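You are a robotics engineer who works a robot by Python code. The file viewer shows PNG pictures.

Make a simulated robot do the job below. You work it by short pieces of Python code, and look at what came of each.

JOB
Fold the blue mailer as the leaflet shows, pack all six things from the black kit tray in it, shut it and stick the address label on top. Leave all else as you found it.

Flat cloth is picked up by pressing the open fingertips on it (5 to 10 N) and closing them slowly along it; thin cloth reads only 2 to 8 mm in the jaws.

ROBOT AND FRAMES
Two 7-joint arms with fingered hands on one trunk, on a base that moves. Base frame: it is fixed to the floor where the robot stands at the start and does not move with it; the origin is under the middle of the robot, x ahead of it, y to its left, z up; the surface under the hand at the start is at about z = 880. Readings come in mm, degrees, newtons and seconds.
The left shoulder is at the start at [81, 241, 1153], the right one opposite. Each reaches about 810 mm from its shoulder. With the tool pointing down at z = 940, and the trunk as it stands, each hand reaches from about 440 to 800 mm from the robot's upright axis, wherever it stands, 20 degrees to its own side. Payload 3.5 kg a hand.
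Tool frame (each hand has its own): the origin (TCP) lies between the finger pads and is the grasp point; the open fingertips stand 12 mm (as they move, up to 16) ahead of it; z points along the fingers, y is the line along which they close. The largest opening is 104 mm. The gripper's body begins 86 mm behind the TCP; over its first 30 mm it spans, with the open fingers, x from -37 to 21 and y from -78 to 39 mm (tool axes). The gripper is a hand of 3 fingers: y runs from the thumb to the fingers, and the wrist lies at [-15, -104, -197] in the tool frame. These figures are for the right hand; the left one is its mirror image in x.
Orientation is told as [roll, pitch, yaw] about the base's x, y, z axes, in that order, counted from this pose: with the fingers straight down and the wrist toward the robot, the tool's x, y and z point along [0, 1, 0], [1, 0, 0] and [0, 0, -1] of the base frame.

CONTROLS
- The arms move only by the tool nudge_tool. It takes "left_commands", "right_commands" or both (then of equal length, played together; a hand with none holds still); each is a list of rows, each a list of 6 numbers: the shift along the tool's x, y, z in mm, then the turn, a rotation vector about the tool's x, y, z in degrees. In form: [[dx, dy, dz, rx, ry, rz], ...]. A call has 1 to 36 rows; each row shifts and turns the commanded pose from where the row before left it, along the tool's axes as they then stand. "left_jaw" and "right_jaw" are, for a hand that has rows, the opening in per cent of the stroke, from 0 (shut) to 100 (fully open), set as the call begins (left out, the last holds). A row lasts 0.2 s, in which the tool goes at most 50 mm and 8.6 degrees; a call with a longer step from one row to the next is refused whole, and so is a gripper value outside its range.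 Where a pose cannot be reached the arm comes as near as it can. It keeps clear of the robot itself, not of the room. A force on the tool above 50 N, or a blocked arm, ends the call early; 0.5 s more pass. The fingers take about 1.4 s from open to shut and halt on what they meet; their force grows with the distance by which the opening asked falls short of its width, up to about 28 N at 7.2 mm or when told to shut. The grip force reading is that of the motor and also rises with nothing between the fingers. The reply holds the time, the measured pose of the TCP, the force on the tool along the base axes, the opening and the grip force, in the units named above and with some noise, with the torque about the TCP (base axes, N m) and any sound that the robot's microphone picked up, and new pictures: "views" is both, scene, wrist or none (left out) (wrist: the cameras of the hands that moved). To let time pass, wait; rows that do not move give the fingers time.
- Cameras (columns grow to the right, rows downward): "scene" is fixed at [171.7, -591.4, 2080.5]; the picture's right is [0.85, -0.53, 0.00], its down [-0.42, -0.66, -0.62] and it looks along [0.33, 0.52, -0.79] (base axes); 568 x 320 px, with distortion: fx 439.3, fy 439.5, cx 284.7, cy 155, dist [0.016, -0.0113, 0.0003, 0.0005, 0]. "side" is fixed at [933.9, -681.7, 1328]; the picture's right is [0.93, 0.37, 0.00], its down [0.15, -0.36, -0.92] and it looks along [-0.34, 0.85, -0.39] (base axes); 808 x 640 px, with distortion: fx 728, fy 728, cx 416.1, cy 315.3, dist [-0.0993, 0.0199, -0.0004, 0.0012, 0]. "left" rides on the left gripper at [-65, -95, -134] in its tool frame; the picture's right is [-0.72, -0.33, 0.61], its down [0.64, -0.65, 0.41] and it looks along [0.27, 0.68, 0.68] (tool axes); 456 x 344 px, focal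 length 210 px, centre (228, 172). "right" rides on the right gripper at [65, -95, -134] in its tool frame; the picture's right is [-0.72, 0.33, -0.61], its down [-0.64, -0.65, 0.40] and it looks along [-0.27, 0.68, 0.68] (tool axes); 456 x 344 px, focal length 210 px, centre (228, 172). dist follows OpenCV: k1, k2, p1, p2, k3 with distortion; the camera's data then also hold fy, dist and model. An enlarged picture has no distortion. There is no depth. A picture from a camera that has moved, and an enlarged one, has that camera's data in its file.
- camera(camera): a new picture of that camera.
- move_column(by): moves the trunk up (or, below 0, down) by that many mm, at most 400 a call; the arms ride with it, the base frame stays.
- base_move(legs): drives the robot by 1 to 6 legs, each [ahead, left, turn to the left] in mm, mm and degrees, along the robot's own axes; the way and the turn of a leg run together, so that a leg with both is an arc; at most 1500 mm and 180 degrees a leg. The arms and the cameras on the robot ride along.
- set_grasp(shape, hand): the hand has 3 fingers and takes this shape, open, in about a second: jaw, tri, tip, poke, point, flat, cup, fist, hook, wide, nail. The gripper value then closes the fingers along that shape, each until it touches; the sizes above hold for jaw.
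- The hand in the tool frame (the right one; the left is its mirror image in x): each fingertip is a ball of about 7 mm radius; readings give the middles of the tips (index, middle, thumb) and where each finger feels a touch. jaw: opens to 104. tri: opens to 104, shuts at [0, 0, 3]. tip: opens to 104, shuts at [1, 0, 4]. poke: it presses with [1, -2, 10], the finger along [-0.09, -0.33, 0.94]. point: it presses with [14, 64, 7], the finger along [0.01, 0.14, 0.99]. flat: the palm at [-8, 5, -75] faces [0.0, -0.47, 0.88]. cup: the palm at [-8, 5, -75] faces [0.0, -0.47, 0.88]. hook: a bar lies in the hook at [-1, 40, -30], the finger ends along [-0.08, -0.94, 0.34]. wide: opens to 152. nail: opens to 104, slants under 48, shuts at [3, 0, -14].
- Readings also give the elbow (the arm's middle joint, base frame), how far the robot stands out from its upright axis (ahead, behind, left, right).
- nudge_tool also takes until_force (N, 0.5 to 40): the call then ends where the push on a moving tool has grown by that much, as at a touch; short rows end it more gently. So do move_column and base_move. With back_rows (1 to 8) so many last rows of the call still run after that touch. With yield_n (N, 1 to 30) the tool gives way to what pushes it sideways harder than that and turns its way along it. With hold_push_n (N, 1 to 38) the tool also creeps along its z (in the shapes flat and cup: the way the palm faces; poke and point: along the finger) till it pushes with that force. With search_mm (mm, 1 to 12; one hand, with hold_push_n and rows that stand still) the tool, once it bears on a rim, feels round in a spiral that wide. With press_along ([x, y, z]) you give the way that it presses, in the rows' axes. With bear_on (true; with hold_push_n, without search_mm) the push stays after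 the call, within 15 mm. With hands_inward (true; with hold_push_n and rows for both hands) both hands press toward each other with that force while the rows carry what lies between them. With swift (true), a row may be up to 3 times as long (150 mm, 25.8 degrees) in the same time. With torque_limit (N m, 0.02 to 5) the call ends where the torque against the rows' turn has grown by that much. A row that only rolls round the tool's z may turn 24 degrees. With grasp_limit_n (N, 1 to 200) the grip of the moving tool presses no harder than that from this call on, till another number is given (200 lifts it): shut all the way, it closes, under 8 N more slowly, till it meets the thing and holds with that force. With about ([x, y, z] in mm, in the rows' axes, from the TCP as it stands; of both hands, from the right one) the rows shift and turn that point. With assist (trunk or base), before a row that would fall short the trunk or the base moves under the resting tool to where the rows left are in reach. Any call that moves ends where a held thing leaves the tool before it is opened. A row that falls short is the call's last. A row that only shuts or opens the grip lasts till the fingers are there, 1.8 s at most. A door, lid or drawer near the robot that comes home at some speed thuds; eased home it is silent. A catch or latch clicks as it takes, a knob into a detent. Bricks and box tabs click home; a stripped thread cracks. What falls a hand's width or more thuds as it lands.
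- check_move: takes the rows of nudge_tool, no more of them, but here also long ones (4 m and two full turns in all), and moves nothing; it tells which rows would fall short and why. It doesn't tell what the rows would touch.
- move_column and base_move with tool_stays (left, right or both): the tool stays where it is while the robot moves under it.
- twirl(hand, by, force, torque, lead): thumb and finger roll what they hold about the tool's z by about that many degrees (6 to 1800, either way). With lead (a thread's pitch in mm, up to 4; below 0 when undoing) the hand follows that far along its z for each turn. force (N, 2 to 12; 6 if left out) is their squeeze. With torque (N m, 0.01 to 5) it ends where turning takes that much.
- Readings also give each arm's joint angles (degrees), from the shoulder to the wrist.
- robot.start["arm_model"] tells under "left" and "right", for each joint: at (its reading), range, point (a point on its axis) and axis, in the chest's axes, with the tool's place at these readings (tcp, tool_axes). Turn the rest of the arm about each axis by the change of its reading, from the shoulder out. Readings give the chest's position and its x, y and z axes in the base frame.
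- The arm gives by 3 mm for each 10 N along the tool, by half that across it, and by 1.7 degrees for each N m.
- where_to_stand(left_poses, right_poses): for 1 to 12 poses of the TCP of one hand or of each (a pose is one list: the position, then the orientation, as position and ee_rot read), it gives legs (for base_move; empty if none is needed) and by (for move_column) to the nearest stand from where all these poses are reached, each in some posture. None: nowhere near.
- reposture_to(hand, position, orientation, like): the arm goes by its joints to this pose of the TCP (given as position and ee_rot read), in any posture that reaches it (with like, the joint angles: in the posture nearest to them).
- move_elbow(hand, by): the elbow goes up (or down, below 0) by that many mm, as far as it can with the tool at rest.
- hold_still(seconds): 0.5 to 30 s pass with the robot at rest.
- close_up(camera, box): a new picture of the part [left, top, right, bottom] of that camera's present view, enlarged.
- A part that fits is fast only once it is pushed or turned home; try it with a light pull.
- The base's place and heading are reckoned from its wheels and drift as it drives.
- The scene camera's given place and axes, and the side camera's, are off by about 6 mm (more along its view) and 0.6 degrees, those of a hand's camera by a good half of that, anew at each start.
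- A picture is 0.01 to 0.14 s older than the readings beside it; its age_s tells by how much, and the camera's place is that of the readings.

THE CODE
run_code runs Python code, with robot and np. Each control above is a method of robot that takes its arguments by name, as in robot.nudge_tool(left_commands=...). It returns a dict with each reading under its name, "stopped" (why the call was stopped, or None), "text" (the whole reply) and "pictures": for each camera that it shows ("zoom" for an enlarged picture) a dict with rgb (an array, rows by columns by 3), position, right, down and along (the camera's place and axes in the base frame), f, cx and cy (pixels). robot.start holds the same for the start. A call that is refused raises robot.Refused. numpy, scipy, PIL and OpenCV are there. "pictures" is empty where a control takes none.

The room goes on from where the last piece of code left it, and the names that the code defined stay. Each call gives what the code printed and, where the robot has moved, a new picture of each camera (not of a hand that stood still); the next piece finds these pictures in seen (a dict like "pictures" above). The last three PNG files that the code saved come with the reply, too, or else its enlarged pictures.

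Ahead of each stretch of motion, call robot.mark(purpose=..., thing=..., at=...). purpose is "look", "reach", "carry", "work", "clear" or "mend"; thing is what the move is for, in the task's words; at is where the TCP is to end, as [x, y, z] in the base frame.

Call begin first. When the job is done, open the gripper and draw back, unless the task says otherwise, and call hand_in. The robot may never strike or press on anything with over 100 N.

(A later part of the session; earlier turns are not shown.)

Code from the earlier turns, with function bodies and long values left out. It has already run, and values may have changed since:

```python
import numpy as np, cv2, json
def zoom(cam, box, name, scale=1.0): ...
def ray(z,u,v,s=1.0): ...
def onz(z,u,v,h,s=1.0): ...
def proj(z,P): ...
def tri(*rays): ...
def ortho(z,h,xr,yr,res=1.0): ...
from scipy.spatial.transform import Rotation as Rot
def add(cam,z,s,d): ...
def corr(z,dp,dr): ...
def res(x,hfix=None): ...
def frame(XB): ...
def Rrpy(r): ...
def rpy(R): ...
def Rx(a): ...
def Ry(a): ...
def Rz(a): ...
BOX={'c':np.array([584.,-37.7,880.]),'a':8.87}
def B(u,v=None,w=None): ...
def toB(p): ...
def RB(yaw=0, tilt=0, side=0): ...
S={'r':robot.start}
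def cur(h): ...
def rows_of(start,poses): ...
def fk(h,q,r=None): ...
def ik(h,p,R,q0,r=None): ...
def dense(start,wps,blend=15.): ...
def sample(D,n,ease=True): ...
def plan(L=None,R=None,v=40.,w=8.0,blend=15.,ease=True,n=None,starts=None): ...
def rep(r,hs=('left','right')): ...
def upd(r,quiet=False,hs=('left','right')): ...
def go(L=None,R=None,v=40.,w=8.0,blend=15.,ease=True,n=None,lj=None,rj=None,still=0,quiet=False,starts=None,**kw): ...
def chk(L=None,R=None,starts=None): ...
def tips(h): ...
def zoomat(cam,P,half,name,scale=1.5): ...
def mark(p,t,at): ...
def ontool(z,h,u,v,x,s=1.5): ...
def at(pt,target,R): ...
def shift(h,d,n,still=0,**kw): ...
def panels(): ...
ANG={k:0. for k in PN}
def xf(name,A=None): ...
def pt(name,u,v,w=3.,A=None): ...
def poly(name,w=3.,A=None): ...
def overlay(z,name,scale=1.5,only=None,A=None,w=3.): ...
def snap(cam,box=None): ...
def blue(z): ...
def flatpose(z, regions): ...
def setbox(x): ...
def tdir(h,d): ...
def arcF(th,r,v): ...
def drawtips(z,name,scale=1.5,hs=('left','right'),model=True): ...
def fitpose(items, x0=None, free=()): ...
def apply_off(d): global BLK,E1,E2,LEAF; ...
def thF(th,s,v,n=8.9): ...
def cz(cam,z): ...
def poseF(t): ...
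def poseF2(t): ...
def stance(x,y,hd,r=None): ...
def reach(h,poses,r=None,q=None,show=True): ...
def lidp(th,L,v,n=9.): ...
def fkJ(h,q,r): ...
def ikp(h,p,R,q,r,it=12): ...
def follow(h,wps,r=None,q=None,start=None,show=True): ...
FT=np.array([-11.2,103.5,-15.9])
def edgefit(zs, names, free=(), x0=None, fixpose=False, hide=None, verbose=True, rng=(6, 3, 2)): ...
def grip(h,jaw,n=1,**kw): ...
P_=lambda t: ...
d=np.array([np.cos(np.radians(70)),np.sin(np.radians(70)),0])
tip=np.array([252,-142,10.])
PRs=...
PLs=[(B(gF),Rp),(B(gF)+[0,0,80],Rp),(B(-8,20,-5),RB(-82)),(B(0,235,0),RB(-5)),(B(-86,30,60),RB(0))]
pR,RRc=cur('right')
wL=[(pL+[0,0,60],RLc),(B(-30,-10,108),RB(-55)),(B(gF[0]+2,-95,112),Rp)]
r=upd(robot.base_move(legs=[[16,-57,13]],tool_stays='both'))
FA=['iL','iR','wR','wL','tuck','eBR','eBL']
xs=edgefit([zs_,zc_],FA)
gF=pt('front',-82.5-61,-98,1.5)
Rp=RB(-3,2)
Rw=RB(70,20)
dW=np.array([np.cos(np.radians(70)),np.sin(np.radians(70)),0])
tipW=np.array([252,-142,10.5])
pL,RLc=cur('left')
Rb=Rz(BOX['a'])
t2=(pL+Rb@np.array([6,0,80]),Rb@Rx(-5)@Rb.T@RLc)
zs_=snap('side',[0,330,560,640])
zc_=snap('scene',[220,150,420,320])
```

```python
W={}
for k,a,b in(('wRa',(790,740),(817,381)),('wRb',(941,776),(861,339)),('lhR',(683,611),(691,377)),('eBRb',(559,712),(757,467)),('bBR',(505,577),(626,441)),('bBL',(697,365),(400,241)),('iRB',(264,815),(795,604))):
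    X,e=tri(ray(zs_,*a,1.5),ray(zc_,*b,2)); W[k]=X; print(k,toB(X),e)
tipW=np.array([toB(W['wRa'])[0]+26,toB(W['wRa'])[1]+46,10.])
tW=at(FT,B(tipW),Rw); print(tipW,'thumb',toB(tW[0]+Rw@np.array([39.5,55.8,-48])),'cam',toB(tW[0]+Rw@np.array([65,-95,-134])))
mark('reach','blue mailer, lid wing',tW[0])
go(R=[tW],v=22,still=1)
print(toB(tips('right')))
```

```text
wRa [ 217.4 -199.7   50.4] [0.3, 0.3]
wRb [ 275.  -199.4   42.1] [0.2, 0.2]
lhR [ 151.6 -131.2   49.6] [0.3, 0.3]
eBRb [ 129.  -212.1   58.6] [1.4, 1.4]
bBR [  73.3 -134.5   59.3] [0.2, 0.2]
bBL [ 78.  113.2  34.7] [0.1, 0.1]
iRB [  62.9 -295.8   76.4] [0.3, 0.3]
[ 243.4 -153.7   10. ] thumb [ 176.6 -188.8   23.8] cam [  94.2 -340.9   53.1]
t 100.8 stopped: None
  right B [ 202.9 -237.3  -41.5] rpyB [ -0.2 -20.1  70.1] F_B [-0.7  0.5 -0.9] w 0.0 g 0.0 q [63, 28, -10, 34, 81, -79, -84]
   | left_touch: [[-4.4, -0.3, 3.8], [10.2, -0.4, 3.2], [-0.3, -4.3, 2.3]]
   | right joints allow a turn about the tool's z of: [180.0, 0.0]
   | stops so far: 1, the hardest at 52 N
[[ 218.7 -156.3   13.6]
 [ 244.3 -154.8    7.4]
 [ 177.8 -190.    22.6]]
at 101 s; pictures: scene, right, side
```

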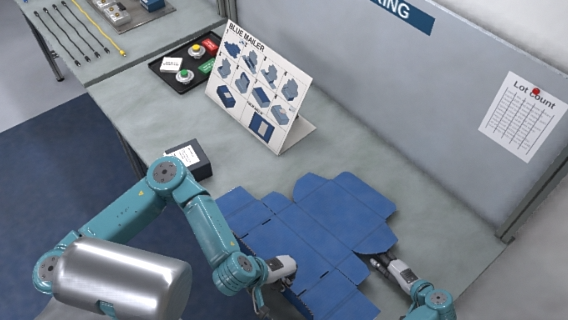

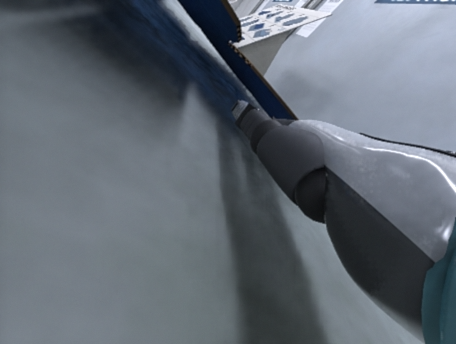

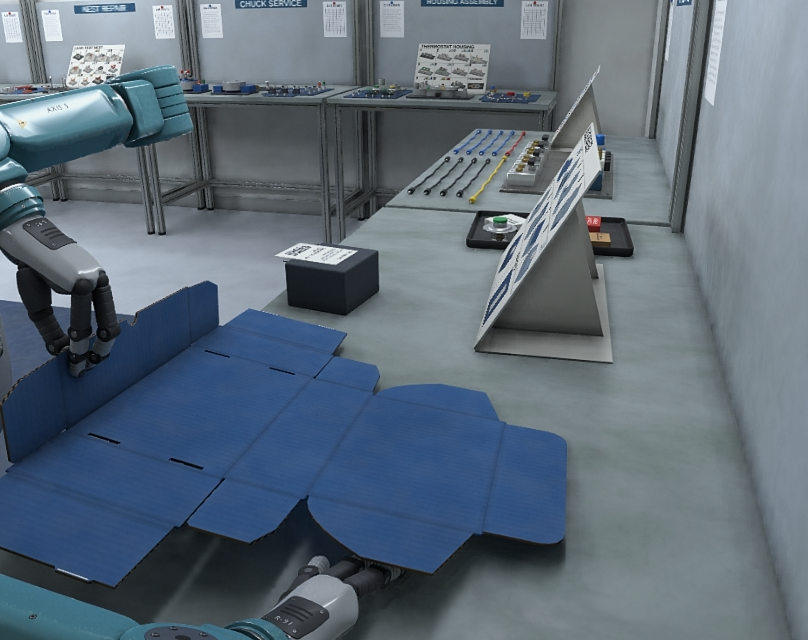

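```python
mark('carry','blue mailer',B(-92,-108,63))
go(L=[(B(-92,-108,63),RB(-5,2))],v=20,still=1)
zs_=snap('side',[0,330,560,640]); drawtips(zs_,'a.png',model=False)
zc_=snap('scene',[220,150,420,320]); drawtips(zc_,'b.png',2,model=False)
```

```text
t 102.6 stopped: None
  left B [ -91.3 -109.2   63. ] rpyB [ 0.1 -2.2 -5.1] F_B [-0.5  0.2  0.4] w 0.0 g 21.9 q [101, -11, -94, 106, 52, -94, 102]
   | left_touch: [[-4.9, 0.2, 4.7], [10.4, -0.7, 3.2], [-0.5, -4.2, 1.3]]
   | right_touch: [[12.7, 69.4, -64.7], -, -]
   | left joints allow a turn about the tool's z of: [160.0, -30.0]
   | stops so far: 1, the hardest at 52 N
at 103 s; pictures: scene, left, side, a.png, b.png
```

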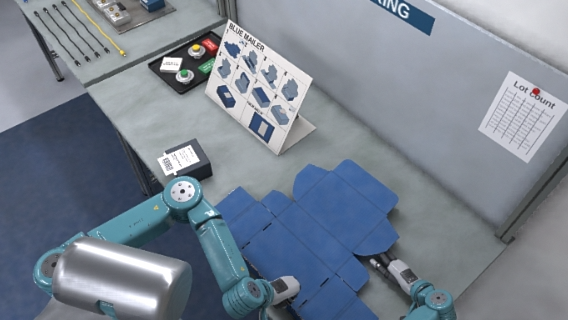

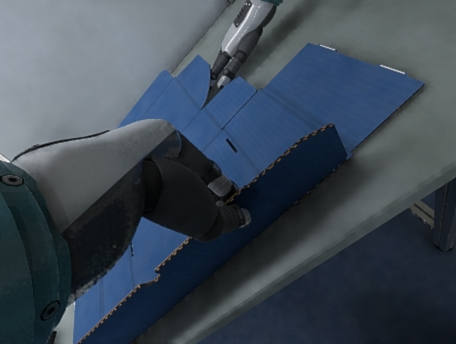

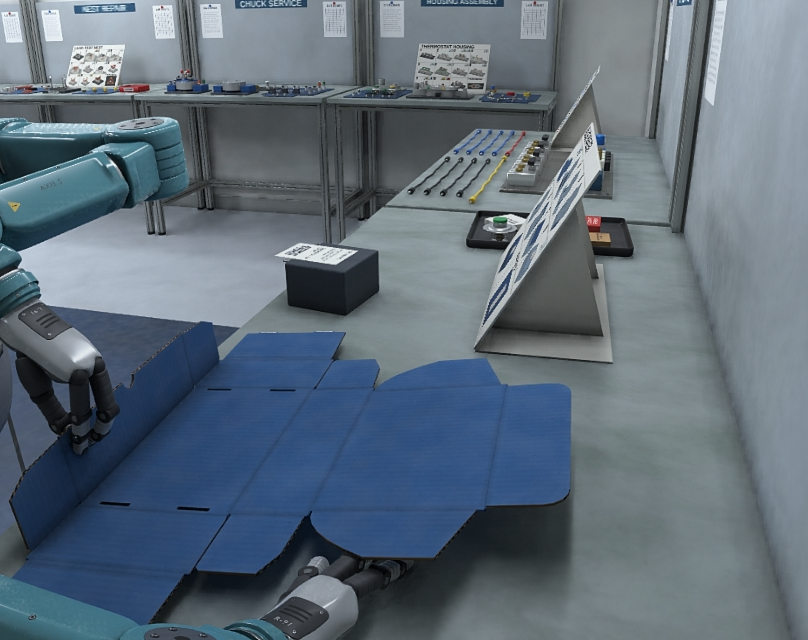

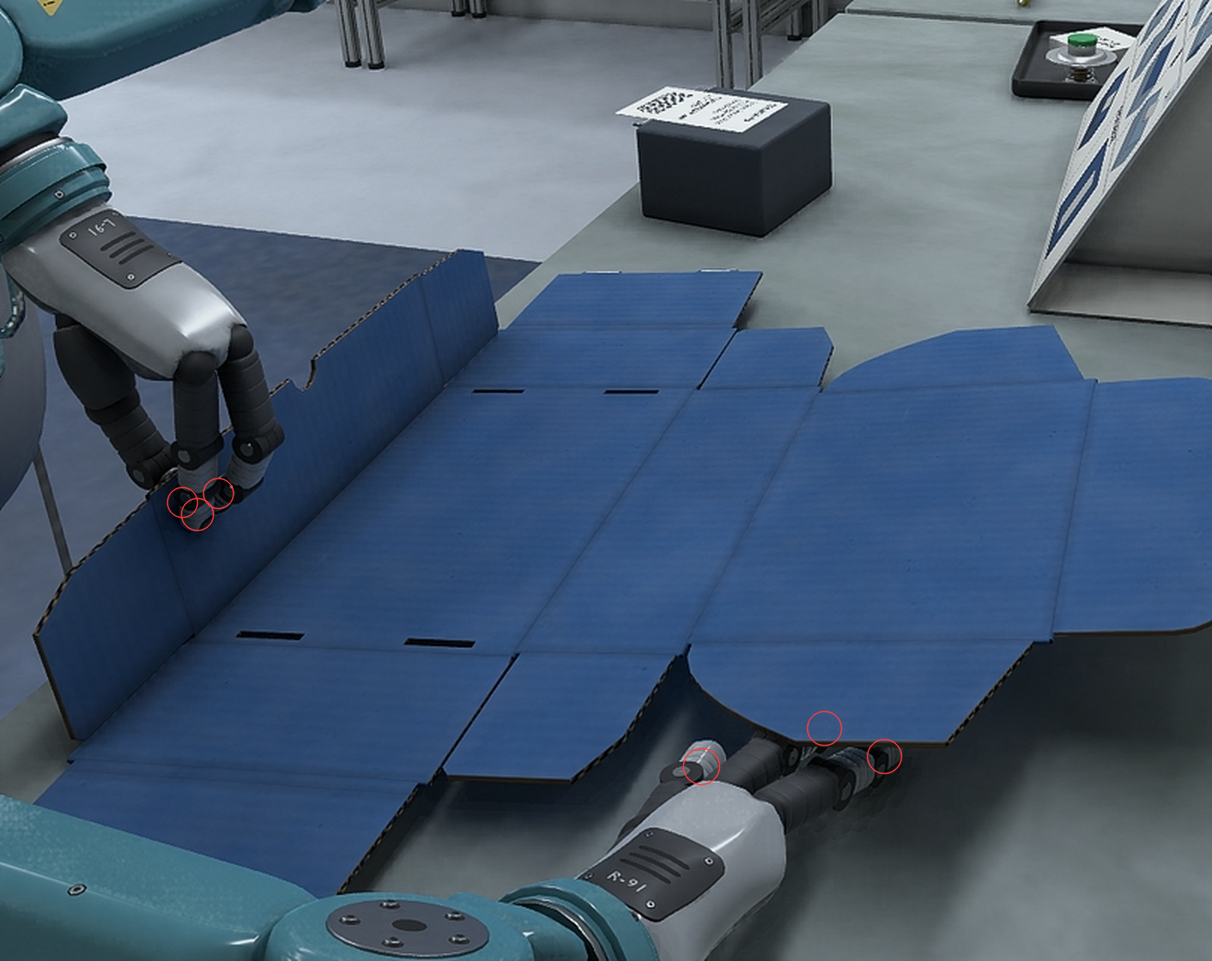

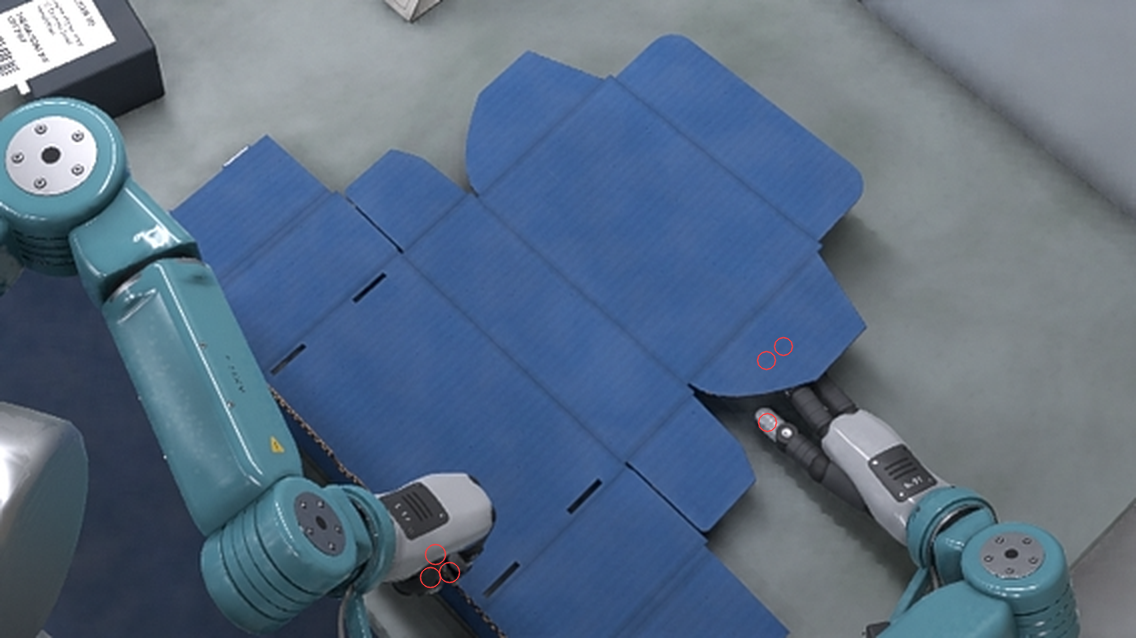

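```python
d_=[tri(ray(zs_,*a,1.5),ray(zc_,*b,2))[0] for a,b in(((517,655),(627,463)),((699,388),(401,251)))]
d=d_[1]-d_[0]; a=np.degrees(np.arctan2(-d[0],d[1])); c=(d_[0]+d_[1])/2-Rz(a)@np.array([81,0,0]); setbox([c[0],c[1],a])
pL,RLc=cur('left')
mark('clear','blue mailer, front wall',pL+[0,0,40])
grip('left',20,grasp_limit_n=200)
Rh=RB(-82)
wL=[(B(-15,5,102),RB(-70)),(B(-8,20,45),Rh),(B(-8,20,10),Rh)]
go(L=[(pL+[0,0,40],RLc)],v=30,quiet=True)
mark('reach','blue mailer, base (hold down)',B(-8,20,-5))
go(L=wL+[(B(-8,20,-2),Rh)],v=32,blend=8,lj=100,quiet=True)
r=upd(robot.nudge_tool(left_commands=[[0.]*6]*4,hold_push_n=24,bear_on=True))
zs_=snap('side',[0,330,560,640]); zc_=snap('scene',[220,150,420,320])
ANG['back']=11
drawtips(zs_,'a.png'); drawtips(zc_,'b.png',2)
```

```text
box [471.29, -148.82, 10.88]
t 104.4 stopped: None
  left B [-86.8 -97.8  63. ] rpyB [ 0.1 -2.1 -4.5] F_B [-0.1  0.3 -0.1] w 29.7 g 0.0 q [101, -11, -94, 106, 52, -94, 102]
   | left_mean force: [0.13, 0.0, 0.29]
   | right_mean force: [-0.06, 0.05, -0.63]
   | right_touch: [[12.2, 68.1, -61.3], -, -]
   | left joints allow a turn about the tool's z of: [160.0, -30.0]
   | stops so far: 1, the hardest at 52 N
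[[-6.1, 21.3, 2.9], [11.2, 22.8, 4.2], [-0.2, -22.5, 3.9]]
t 110.4 stopped: None
  left B [-5.7 21.  -6.1] rpyB [  0.6  -1.2 -81.5] F_B [-1.2  4.5 23.6] w 152.0 g 0.0 q [86, 18, -87, 87, 94, -54, -30]
  right B [ 207.2 -222.8  -39.8] rpyB [  0.1 -19.6  70.5] F_B [-0.5 -0.4 -1.7] w 0.4 g 0.0 q [63, 28, -10, 35, 81, -79, -84]
   | left_mean force: [-0.85, 2.81, 15.72]
   | left_still pressing with: 24
   | left_touch: [-, [7.6, 88.8, -7.3], [-1.0, -85.3, -11.5]]
   | right_mean force: [0.49, -0.47, -1.27]
   | right_touch: [[14.1, 70.0, -60.8], [-11.2, 98.9, -8.6], -]
   | left joints allow a turn about the tool's z of: [80.0, -180.0]
   | stops so far: 1, the hardest at 52 N
at 111 s; pictures: scene, left, side, a.png, b.png
```

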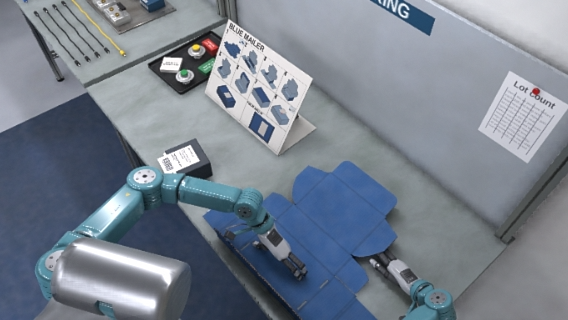

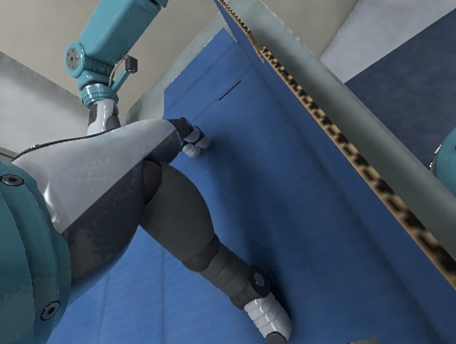

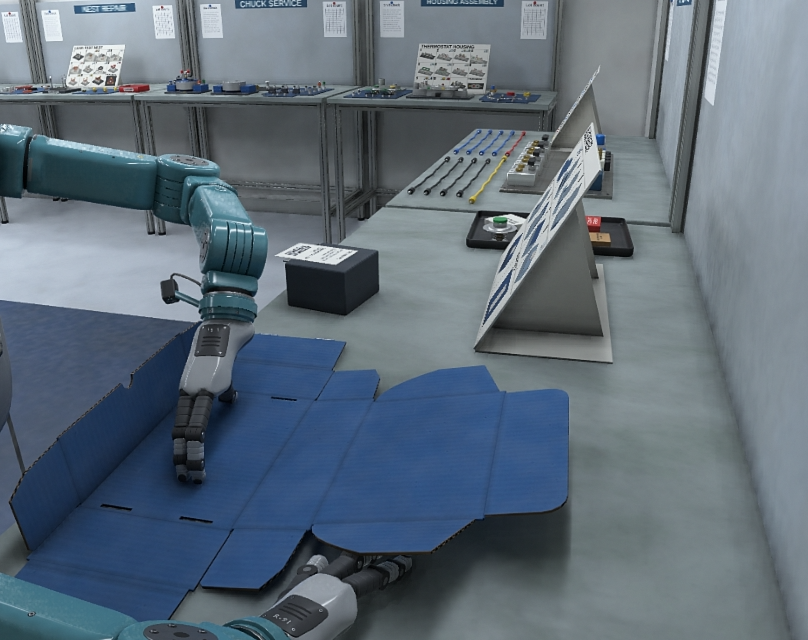

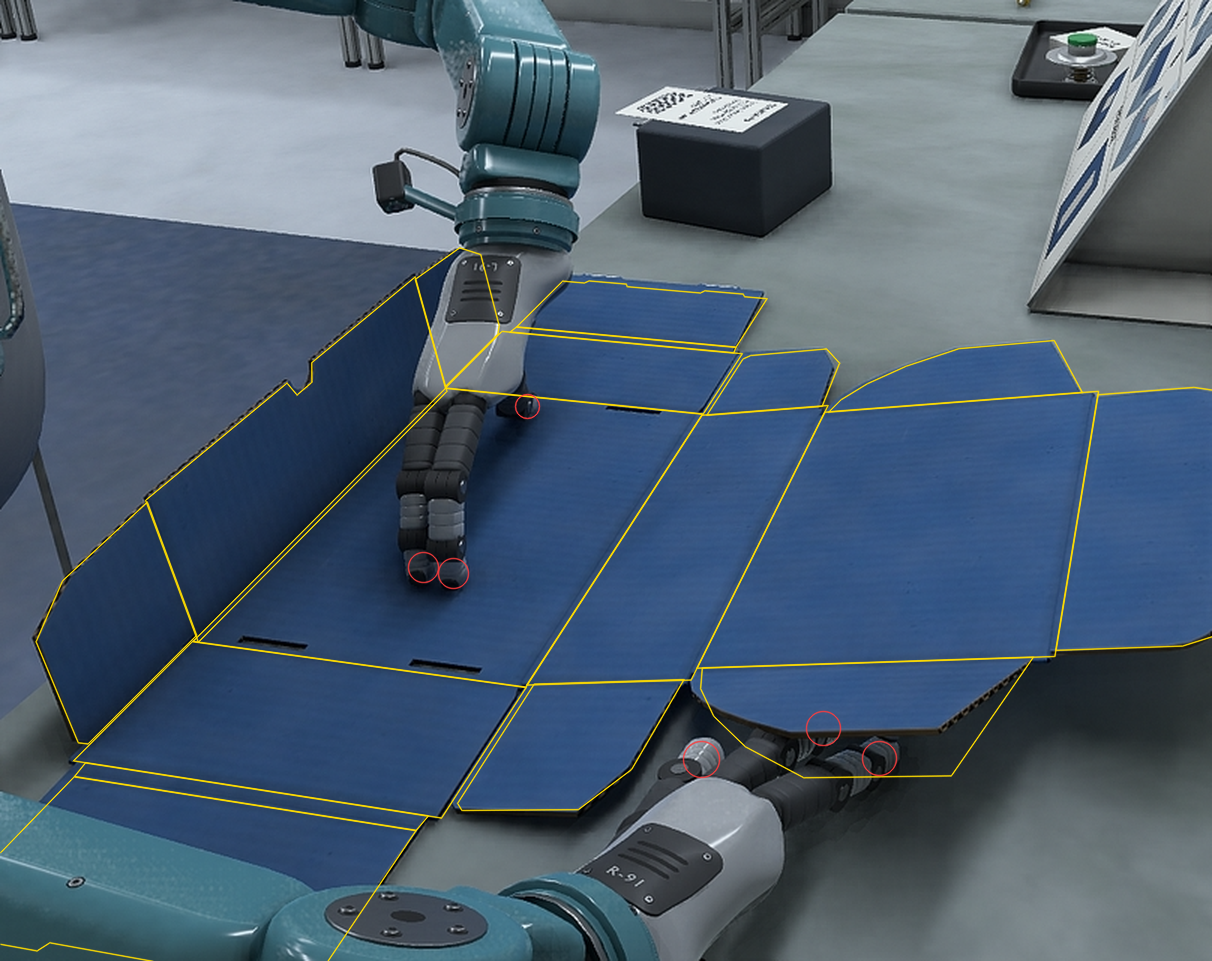

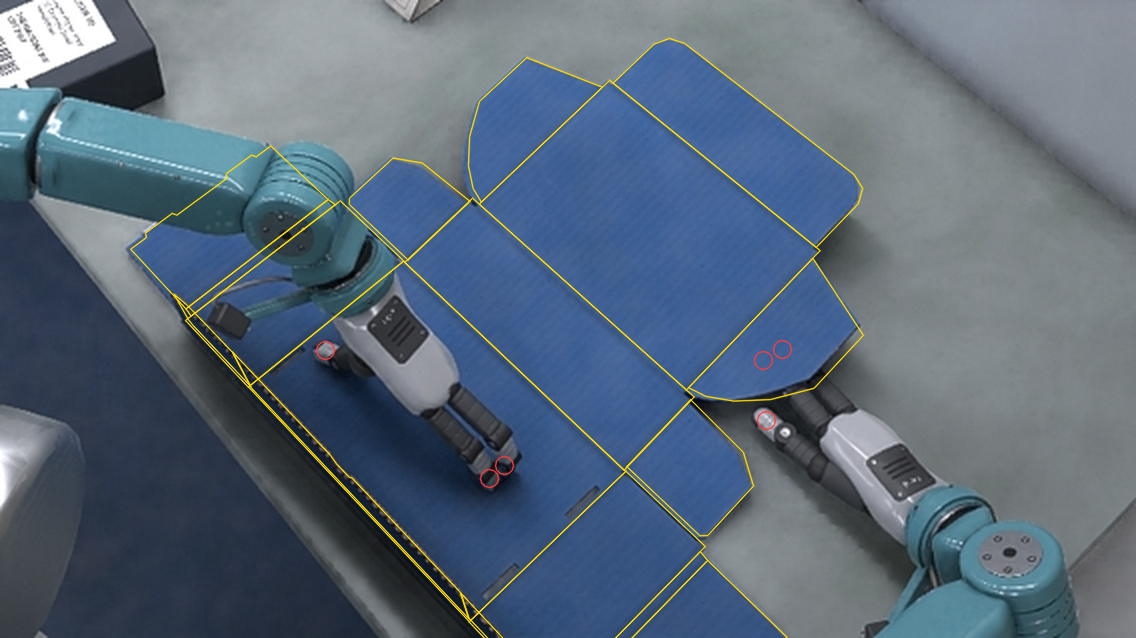

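```python
setbox([470.8,-146.8,10.9])
IT=np.array([10.9,94.4,-21.2])
def poseL(t): return at(IT,lidp(t,np.interp(t,[10,40],[142,148]),-138,np.interp(t,[10,30],[12,10])),RB(np.interp(t,[10,30,60],[72,78,82]),np.interp(t,[10,14,25,45,100,140],[22,27,33,36,32,22])))
print(toB(tips('right')[0]),toB(poseL(12)[0]+poseL(12)[1]@IT))
wR=[poseL(t) for t in (13,16,20,25,30,38,46,54,62,70,78,86,94,100)]
follow('right',wR+[poseL(120),poseL(142)])
```

```text
box [470.8, -146.8, 10.9]
[ 223.4 -142.2   16.4] [ 224.2 -138.    19.6]
   right [73, 25, -9, 13, 84, -81, -99] err 0.4 margin 11 elbowB [ -85. -321.  178.]
   right [74, 25, -8, 11, 85, -82, -100] err 2.9 margin 9 elbowB [ -84. -321.  180.]
   right [74, 26, -8, 11, 86, -83, -101] err 5.2 margin 9 elbowB [ -84. -323.  181.]
   right [74, 26, -7, 11, 88, -85, -102] err 7.5 margin 9 elbowB [ -84. -324.  182.]
   right [75, 26, -7, 11, 88, -87, -102] err 7.4 margin 9 elbowB [ -83. -324.  186.]
   right [76, 26, -7, 11, 89, -90, -101] err 2.5 margin 9 elbowB [ -82. -326.  192.]
   right [68, 28, -5, 28, 91, -91, -91] err 0.1 margin 24 elbowB [ -97. -337.  159.]
   right [63, 30, -4, 41, 94, -92, -84] err 0.0 margin 23 elbowB [-112. -349.  139.]
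   right [58, 32, -4, 51, 96, -92, -78] err 0.0 margin 23 elbowB [-125. -361.  125.]
   right [53, 34, -3, 61, 98, -91, -72] err 0.0 margin 24 elbowB [-140. -373.  112.]
   right [49, 36, -2, 70, 100, -90, -67] err 0.0 margin 25 elbowB [-156. -385.  102.]
   right [44, 37, 0, 78, 101, -89, -63] err 0.0 margin 26 elbowB [-172. -397.   94.]
   right [40, 39, 2, 85, 102, -88, -60] err 0.0 margin 27 elbowB [-188. -407.   87.]
   right [36, 40, 3, 89, 103, -87, -59] err 0.0 margin 28 elbowB [-201. -415.   82.]
   right [25, 45, 8, 103, 103, -85, -53] err 0.0 margin 29 elbowB [-240. -441.   78.]
   right [13, 47, 13, 114, 101, -83, -51] err 0.0 margin 30 elbowB [-283. -458.   74.]
at 111 s; pictures: none, as the robot has not moved
```

```python
def poseL(t): return at(IT,lidp(t,np.interp(t,[10,40],[141,146]),-138,np.interp(t,[10,30],[12,10])),RB(np.interp(t,[10,30,60],[70,74,81]),np.interp(t,[10,14,25,45,100,140],[22,27,33,36,32,22])))
mark('work','blue mailer, back wall and lid',poseL(99)[0])
r=go(R=[poseL(t) for t in (13,16,20,25,30,38,46)],v=18,blend=3,still=2)
ANG['back']=46; drawtips(snap('side',[0,250,560,640]),'a.png')
r=go(R=[poseL(t) for t in (54,62,70,78,86,93,99)],v=28,blend=3,still=2)
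ANG['back']=99; drawtips(snap('side',[0,130,560,640]),'b.png')
```

```text
t 113.3 stopped: None
  right B [ 187.4 -204.    25.9] rpyB [  0.3 -36.3  77.3] F_B [ 0.9 -0.7 -2.6] w 0.4 g 0.1 q [61, 28, -2, 39, 92, -89, -86]
   | left_mean force: [-4.38, 3.54, 24.6]
   | left_still pressing with: 24
   | left_touch: [-, [7.1, 88.0, -7.6], [-0.5, -84.2, -11.7]]
   | right_mean force: [1.42, -0.13, -1.96]
   | right_touch: [[15.7, 100.0, -32.2], -, -]
   | right joints allow a turn about the tool's z of: [210.0, -10.0]
   | stops so far: 1, the hardest at 52 N
t 115.6 stopped: None
  right B [  68.6 -207.5   80. ] rpyB [  0.1 -32.1  81.1] F_B [ 2.4 -0.5  1. ] w 0.4 g 0.1 q [36, 37, 7, 90, 99, -90, -58]
   | left_mean force: [-3.54, 2.81, 23.81]
   | left_still pressing with: 24
   | left_touch: [-, [8.2, 87.7, -5.5], [-0.7, -84.5, -10.8]]
   | right_mean force: [1.62, 0.06, -0.95]
   | right_touch: [[18.3, 96.0, -24.2], -, -]
   | right joints allow a turn about the tool's z of: [200.0, -120.0]
   | stops so far: 1, the hardest at 52 N
at 116 s; pictures: scene, right, side, a.png, b.png
```

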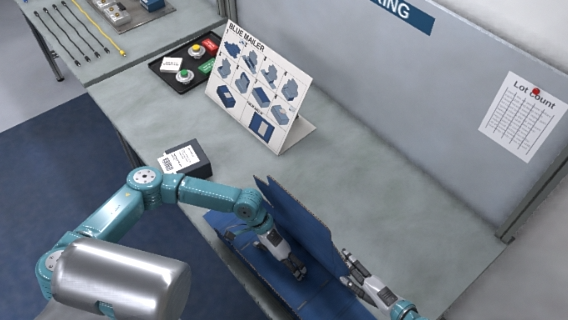

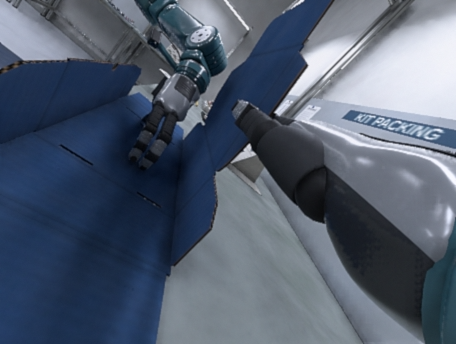

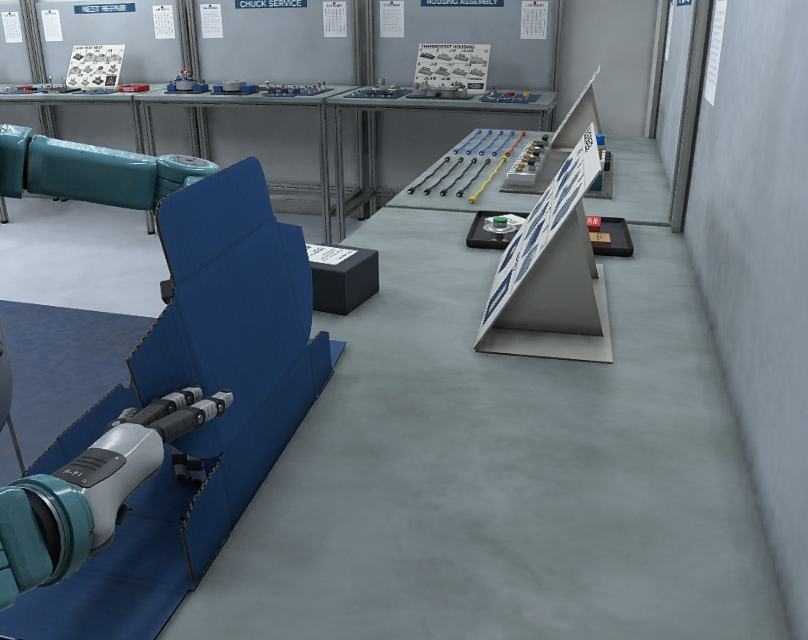

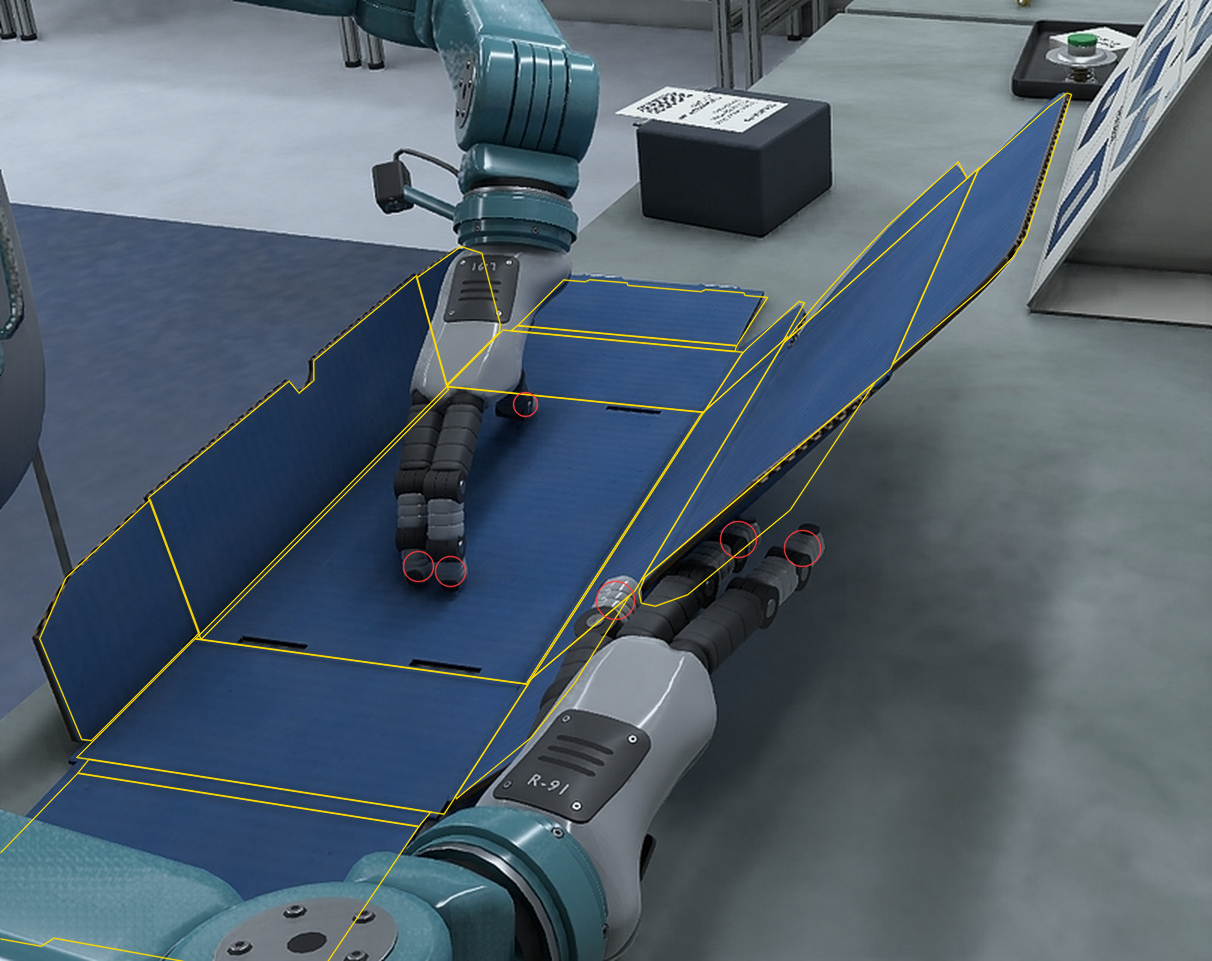

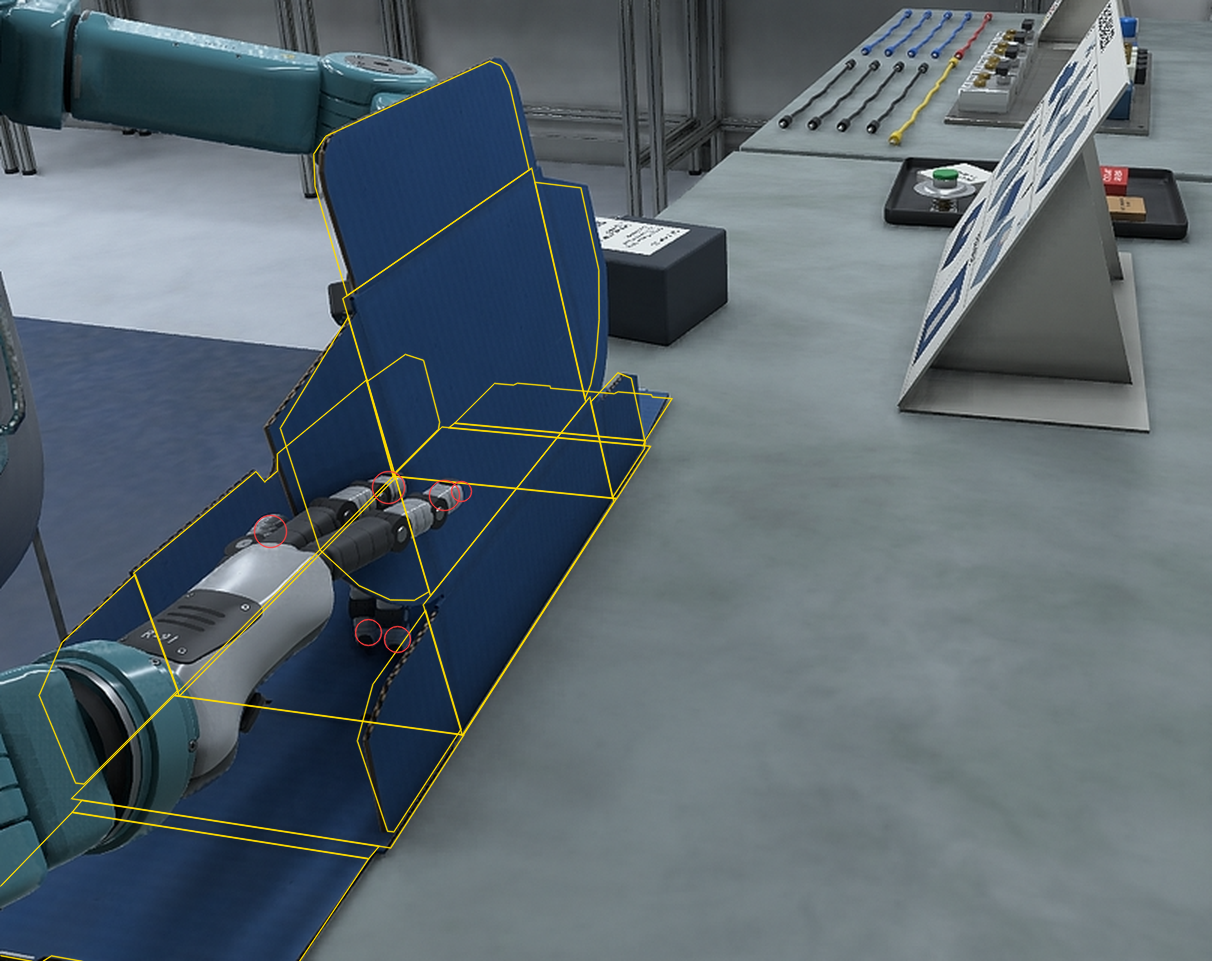

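```python
pL,RLc=cur('left'); piv=np.array([-3,0,-15.]); c0=pL+RLc@piv
def leanL(a): return at(piv,c0+[0,0,1.5*a/38],RLc@Rot.from_euler('y',a,degrees=True).as_matrix())
q,e=follow('left',[leanL(a) for a in(15,30,38)])
P,A,pts,J=fkJ('left',q,S['r'])
def lid_clear(P,th):
    b=toB(P); a=np.radians(th); return round(-((b[0]-82.5)*np.sin(a)-(b[2]-1.5)*np.cos(a)),1), round((b[0]-82.5)*np.cos(a)+(b[2]-1.5)*np.sin(a)), round(b[1])
for nm,pt_ in(('wrist',[15,-104,-197]),('flange',[15,-75,-160]),('palm',[8,0,-110]),('knuckle',[8,25,-88]),('cam',[-65,-95,-134]),('index pip',[-6,65,-55]),('thumb mcp',[0,-55,-65])):
    X=P+A@np.array(pt_); print(nm,toB(X),lid_clear(X,134))
print('joint pts',toB(pts[3:]),[lid_clear(p,134) for p in pts[3:]])
```

```text
left [87, 23, -91, 100, 73, -46, -17] err 0.0 margin 43 elbowB [-188.  367.  211.]
   left [84, 25, -92, 110, 45, -46, -4] err 0.0 margin 34 elbowB [-197.  376.  197.]
   left [81, 25, -92, 114, 32, -49, 0] err 0.0 margin 30 elbowB [-203.  378.  181.]
wrist [-124.5  109.9  161.6] (np.float64(37.7), 259, 110)
flange [-97.3  83.9 133.4] (np.float64(37.7), 220, 84)
palm [-60.8  12.4  91.8] (np.float64(40.3), 165, 12)
knuckle [-43.5 -10.8  75.3] (np.float64(39.4), 141, -11)
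cam [-145.7   95.3   62.6] (np.float64(121.7), 202, 95)
index pip [-28.  -49.8  41.8] (np.float64(51.5), 106, -50)
thumb mcp [-47.   69.   50.4] (np.float64(59.2), 125, 69)
joint pts [[-203.2  378.3  181.5]
 [-160.1  296.2  168.6]
 [-124.6  110.4  161.8]
 [ -92.5   80.8  128.4]] [(np.float64(80.5), 328, 378), (np.float64(58.4), 289, 296), (np.float64(37.6), 259, 110), (np.float64(37.8), 213, 81)]
at 116 s; pictures: none, as the robot has not moved
```

```python
mark('work','blue mailer, base (hold down)',leanL(42)[0])
Rmid=leanL(21)[1]; dn=[float(x) for x in Rmid.T@np.array([0,0,-1.])]
go(L=[leanL(a) for a in(7,14,21,28,35,42)],w=7,blend=0,hold_push_n=12,press_along=dn,still=1)
print(S['r']['left_fingertips'])
mark('work','blue mailer, back wall and lid',poseL(133)[0])
r=go(R=[poseL(t) for t in (104,111,118,124,129,133)],v=22,blend=3,still=3)
ANG['back']=130; drawtips(snap('side',[0,130,560,640]),'b.png')
rep(S['r'],['left'])
```

```text
t 118.0 stopped: None
  left B [ 2.5 17.1 -1. ] rpyB [ 42.   -1.1 -82.5] F_B [-0.1 -1.5 11.1] w 151.6 g 0.0 q [79, 25, -92, 115, 26, -50, 0]
   | left_touch: [[-7.8, 89.1, -10.4], -, [-2.3, -82.5, -10.4]]
   | right_touch: [[17.6, 95.6, -24.6], -, -]
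   | left joints allow a turn about the tool's z of: [210.0, -120.0]
   | stops so far: 1, the hardest at 52 N
[[-4.8, 84.0, -15.8], [11.2, 83.5, -13.7], [2.2, -82.9, -13.6]]
t 120.3 stopped: None
  right B [ -10.3 -215.6   56.5] rpyB [ -0.1 -23.6  81.1] F_B [0.4 0.5 1.7] w 0.4 g 0.1 q [19, 41, 14, 111, 98, -89, -50]
   | left_mean force: [1.37, -3.34, 11.83]
   | left_touch: [[-9.8, 87.5, -9.4], -, [-4.5, -84.4, -10.3]]
   | right_mean force: [0.72, -0.35, 1.43]
   | right_touch: [[15.7, 95.1, -20.3], -, [32.8, 53.4, -55.2]]
   | right joints allow a turn about the tool's z of: [180.0, -150.0]
   | stops so far: 1, the hardest at 52 N
t 120.3 stopped: None
  left B [ 3.6 17.5 -0.6] rpyB [ 42.2  -1.6 -82.6] F_B [ 0.4 -3.2 11.5] w 151.6 g 0.2 q [78, 26, -92, 115, 26, -49, 0]
   | left_mean force: [1.37, -3.34, 11.83]
   | left_touch: [[-9.8, 87.5, -9.4], -, [-4.5, -84.4, -10.3]]
   | right_mean force: [0.72, -0.35, 1.43]
   | right_touch: [[15.7, 95.1, -20.3], -, [32.8, 53.4, -55.2]]
   | right joints allow a turn about the tool's z of: [180.0, -150.0]
   | stops so far: 1, the hardest at 52 N
at 120 s; pictures: scene, right, left, side, b.png
```

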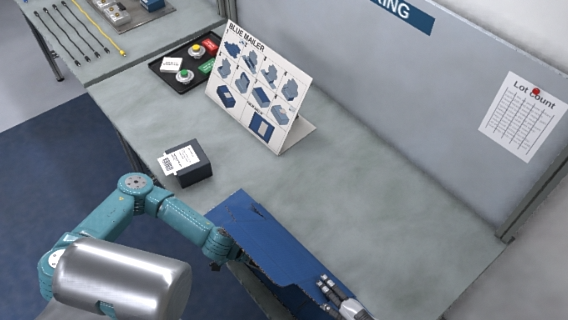

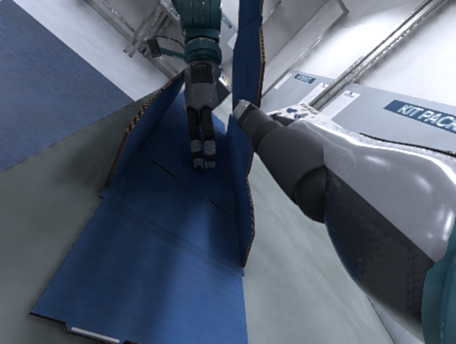

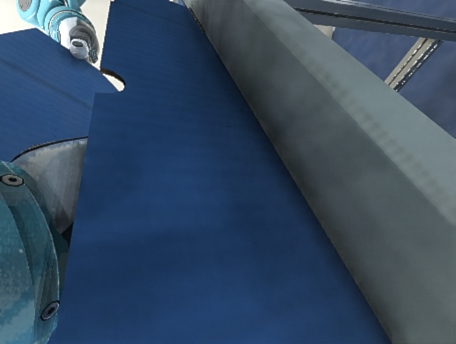

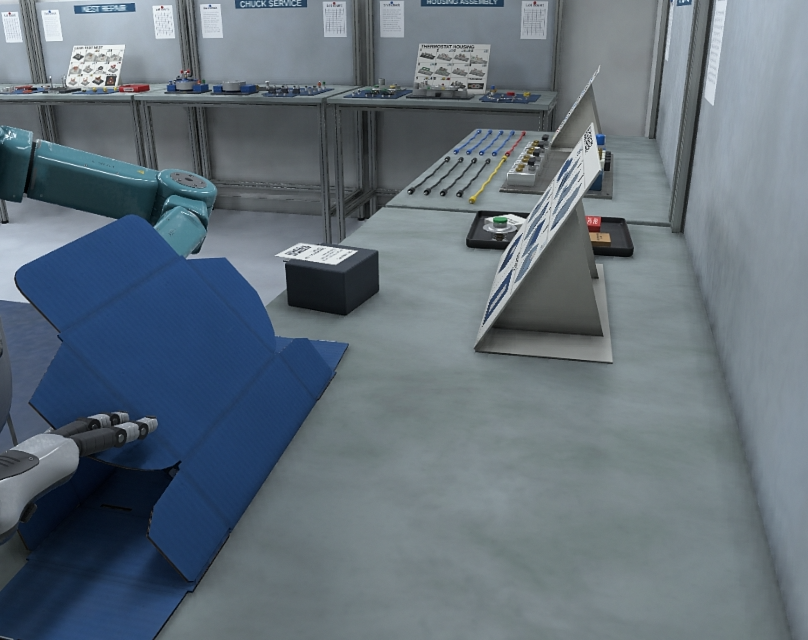

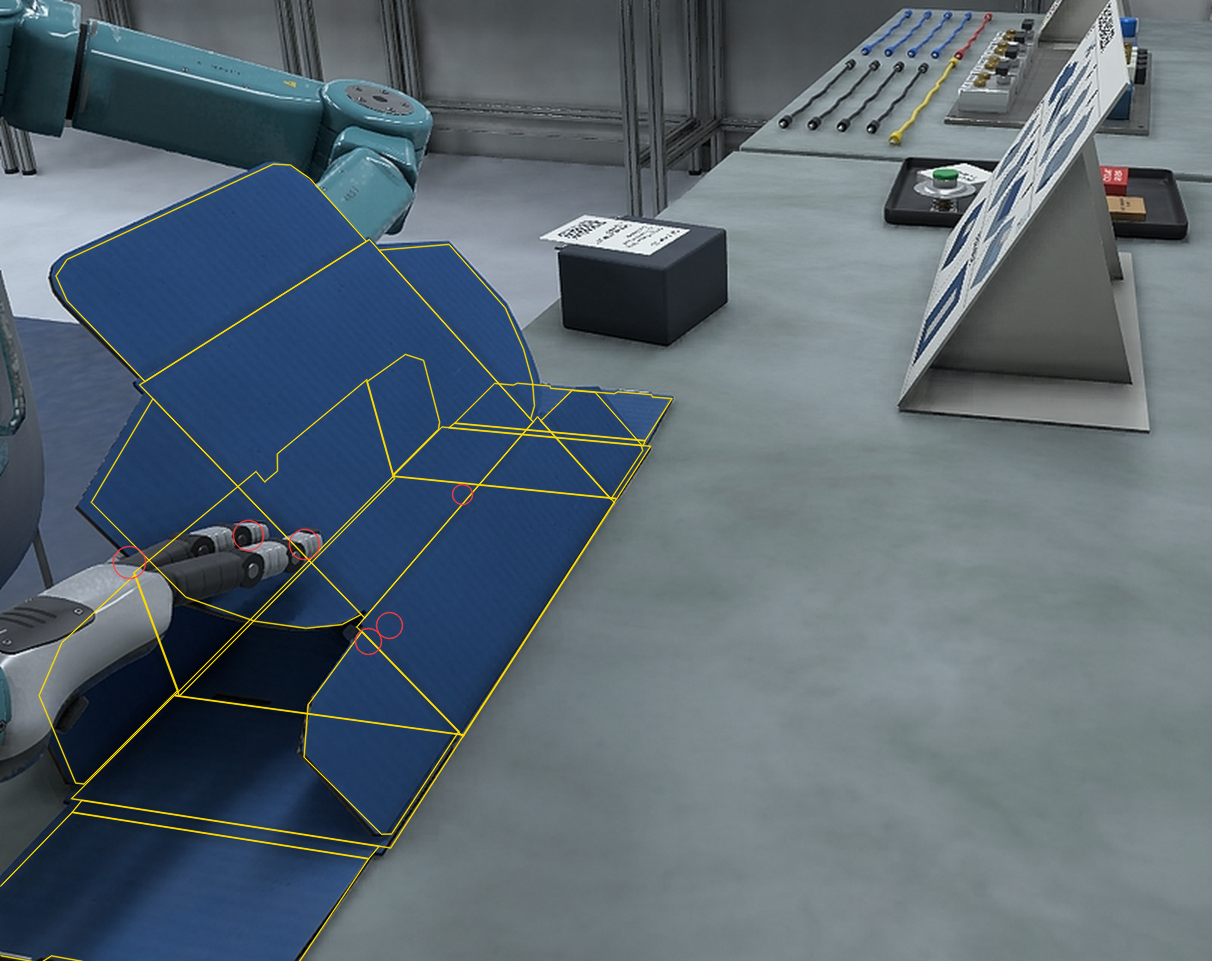

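```python
def poseL2(t):
    p,R=poseL(t); return (p+Rz(BOX['a'])@np.array([0,-6,0]),R)
r=go(R=[poseL2(137)],v=8,still=2)
REr=RB(80,15)
wR=[poseL2(t) for t in (128,118,108,98,90,82,76)]+[at(IT,B(128,-205,125),RB(78,28)),at(IT,B(108,-228,60),RB(78,17)),at(IT,B(106,-218,42),RB(78,15))]
follow('right',wR[-4:])
mark('clear','blue mailer, back wall and lid',wR[-1][0])
r=go(R=wR,v=30,blend=6)
ANG['back']=86; drawtips(snap('side',[0,130,560,640]),'b.png')
```

```text
t 121.7 stopped: None
  right B [ -18.4 -223.2   52.6] rpyB [ -0.2 -22.6  80.8] F_B [1.4 0.2 0.8] w 96.1 g 0.1 q [16, 41, 16, 112, 98, -89, -50]
   | left_mean force: [1.46, -4.0, 10.85]
   | left_touch: [[-10.2, 88.1, -9.7], -, [-5.2, -85.5, -11.6]]
   | right_mean force: [0.76, 0.85, 0.74]
   | right_touch: [[14.9, 94.0, -20.5], -, -]
   | right joints allow a turn about the tool's z of: [90.0, -150.0]
   | stops so far: 1, the hardest at 52 N
   right [48, 37, -3, 69, 101, -89, -68] err 0.0 margin 26 elbowB [-158. -391.  104.]
   right [48, 45, -4, 66, 103, -91, -71] err 0.0 margin 24 elbowB [-170. -425.  124.]
   right [42, 50, -7, 70, 99, -89, -72] err 0.0 margin 25 elbowB [-192. -445.  124.]
   right [41, 49, -8, 72, 97, -87, -71] err 0.0 margin 28 elbowB [-194. -443.  118.]
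t 124.5 stopped: None
  right B [  97.  -304.7   -1.4] rpyB [  0.  -15.   78.3] F_B [-0.   0.3  0.2] w 96.1 g 0.1 q [40, 44, 0, 72, 90, -93, -71]
   | left_touch: [[-10.2, 86.8, -8.8], -, [-3.2, -85.4, -11.8]]
   | right joints allow a turn about the tool's z of: [140.0, -100.0]
   | stops so far: 1, the hardest at 52 N
at 124 s; pictures: scene, right, side, b.png
```

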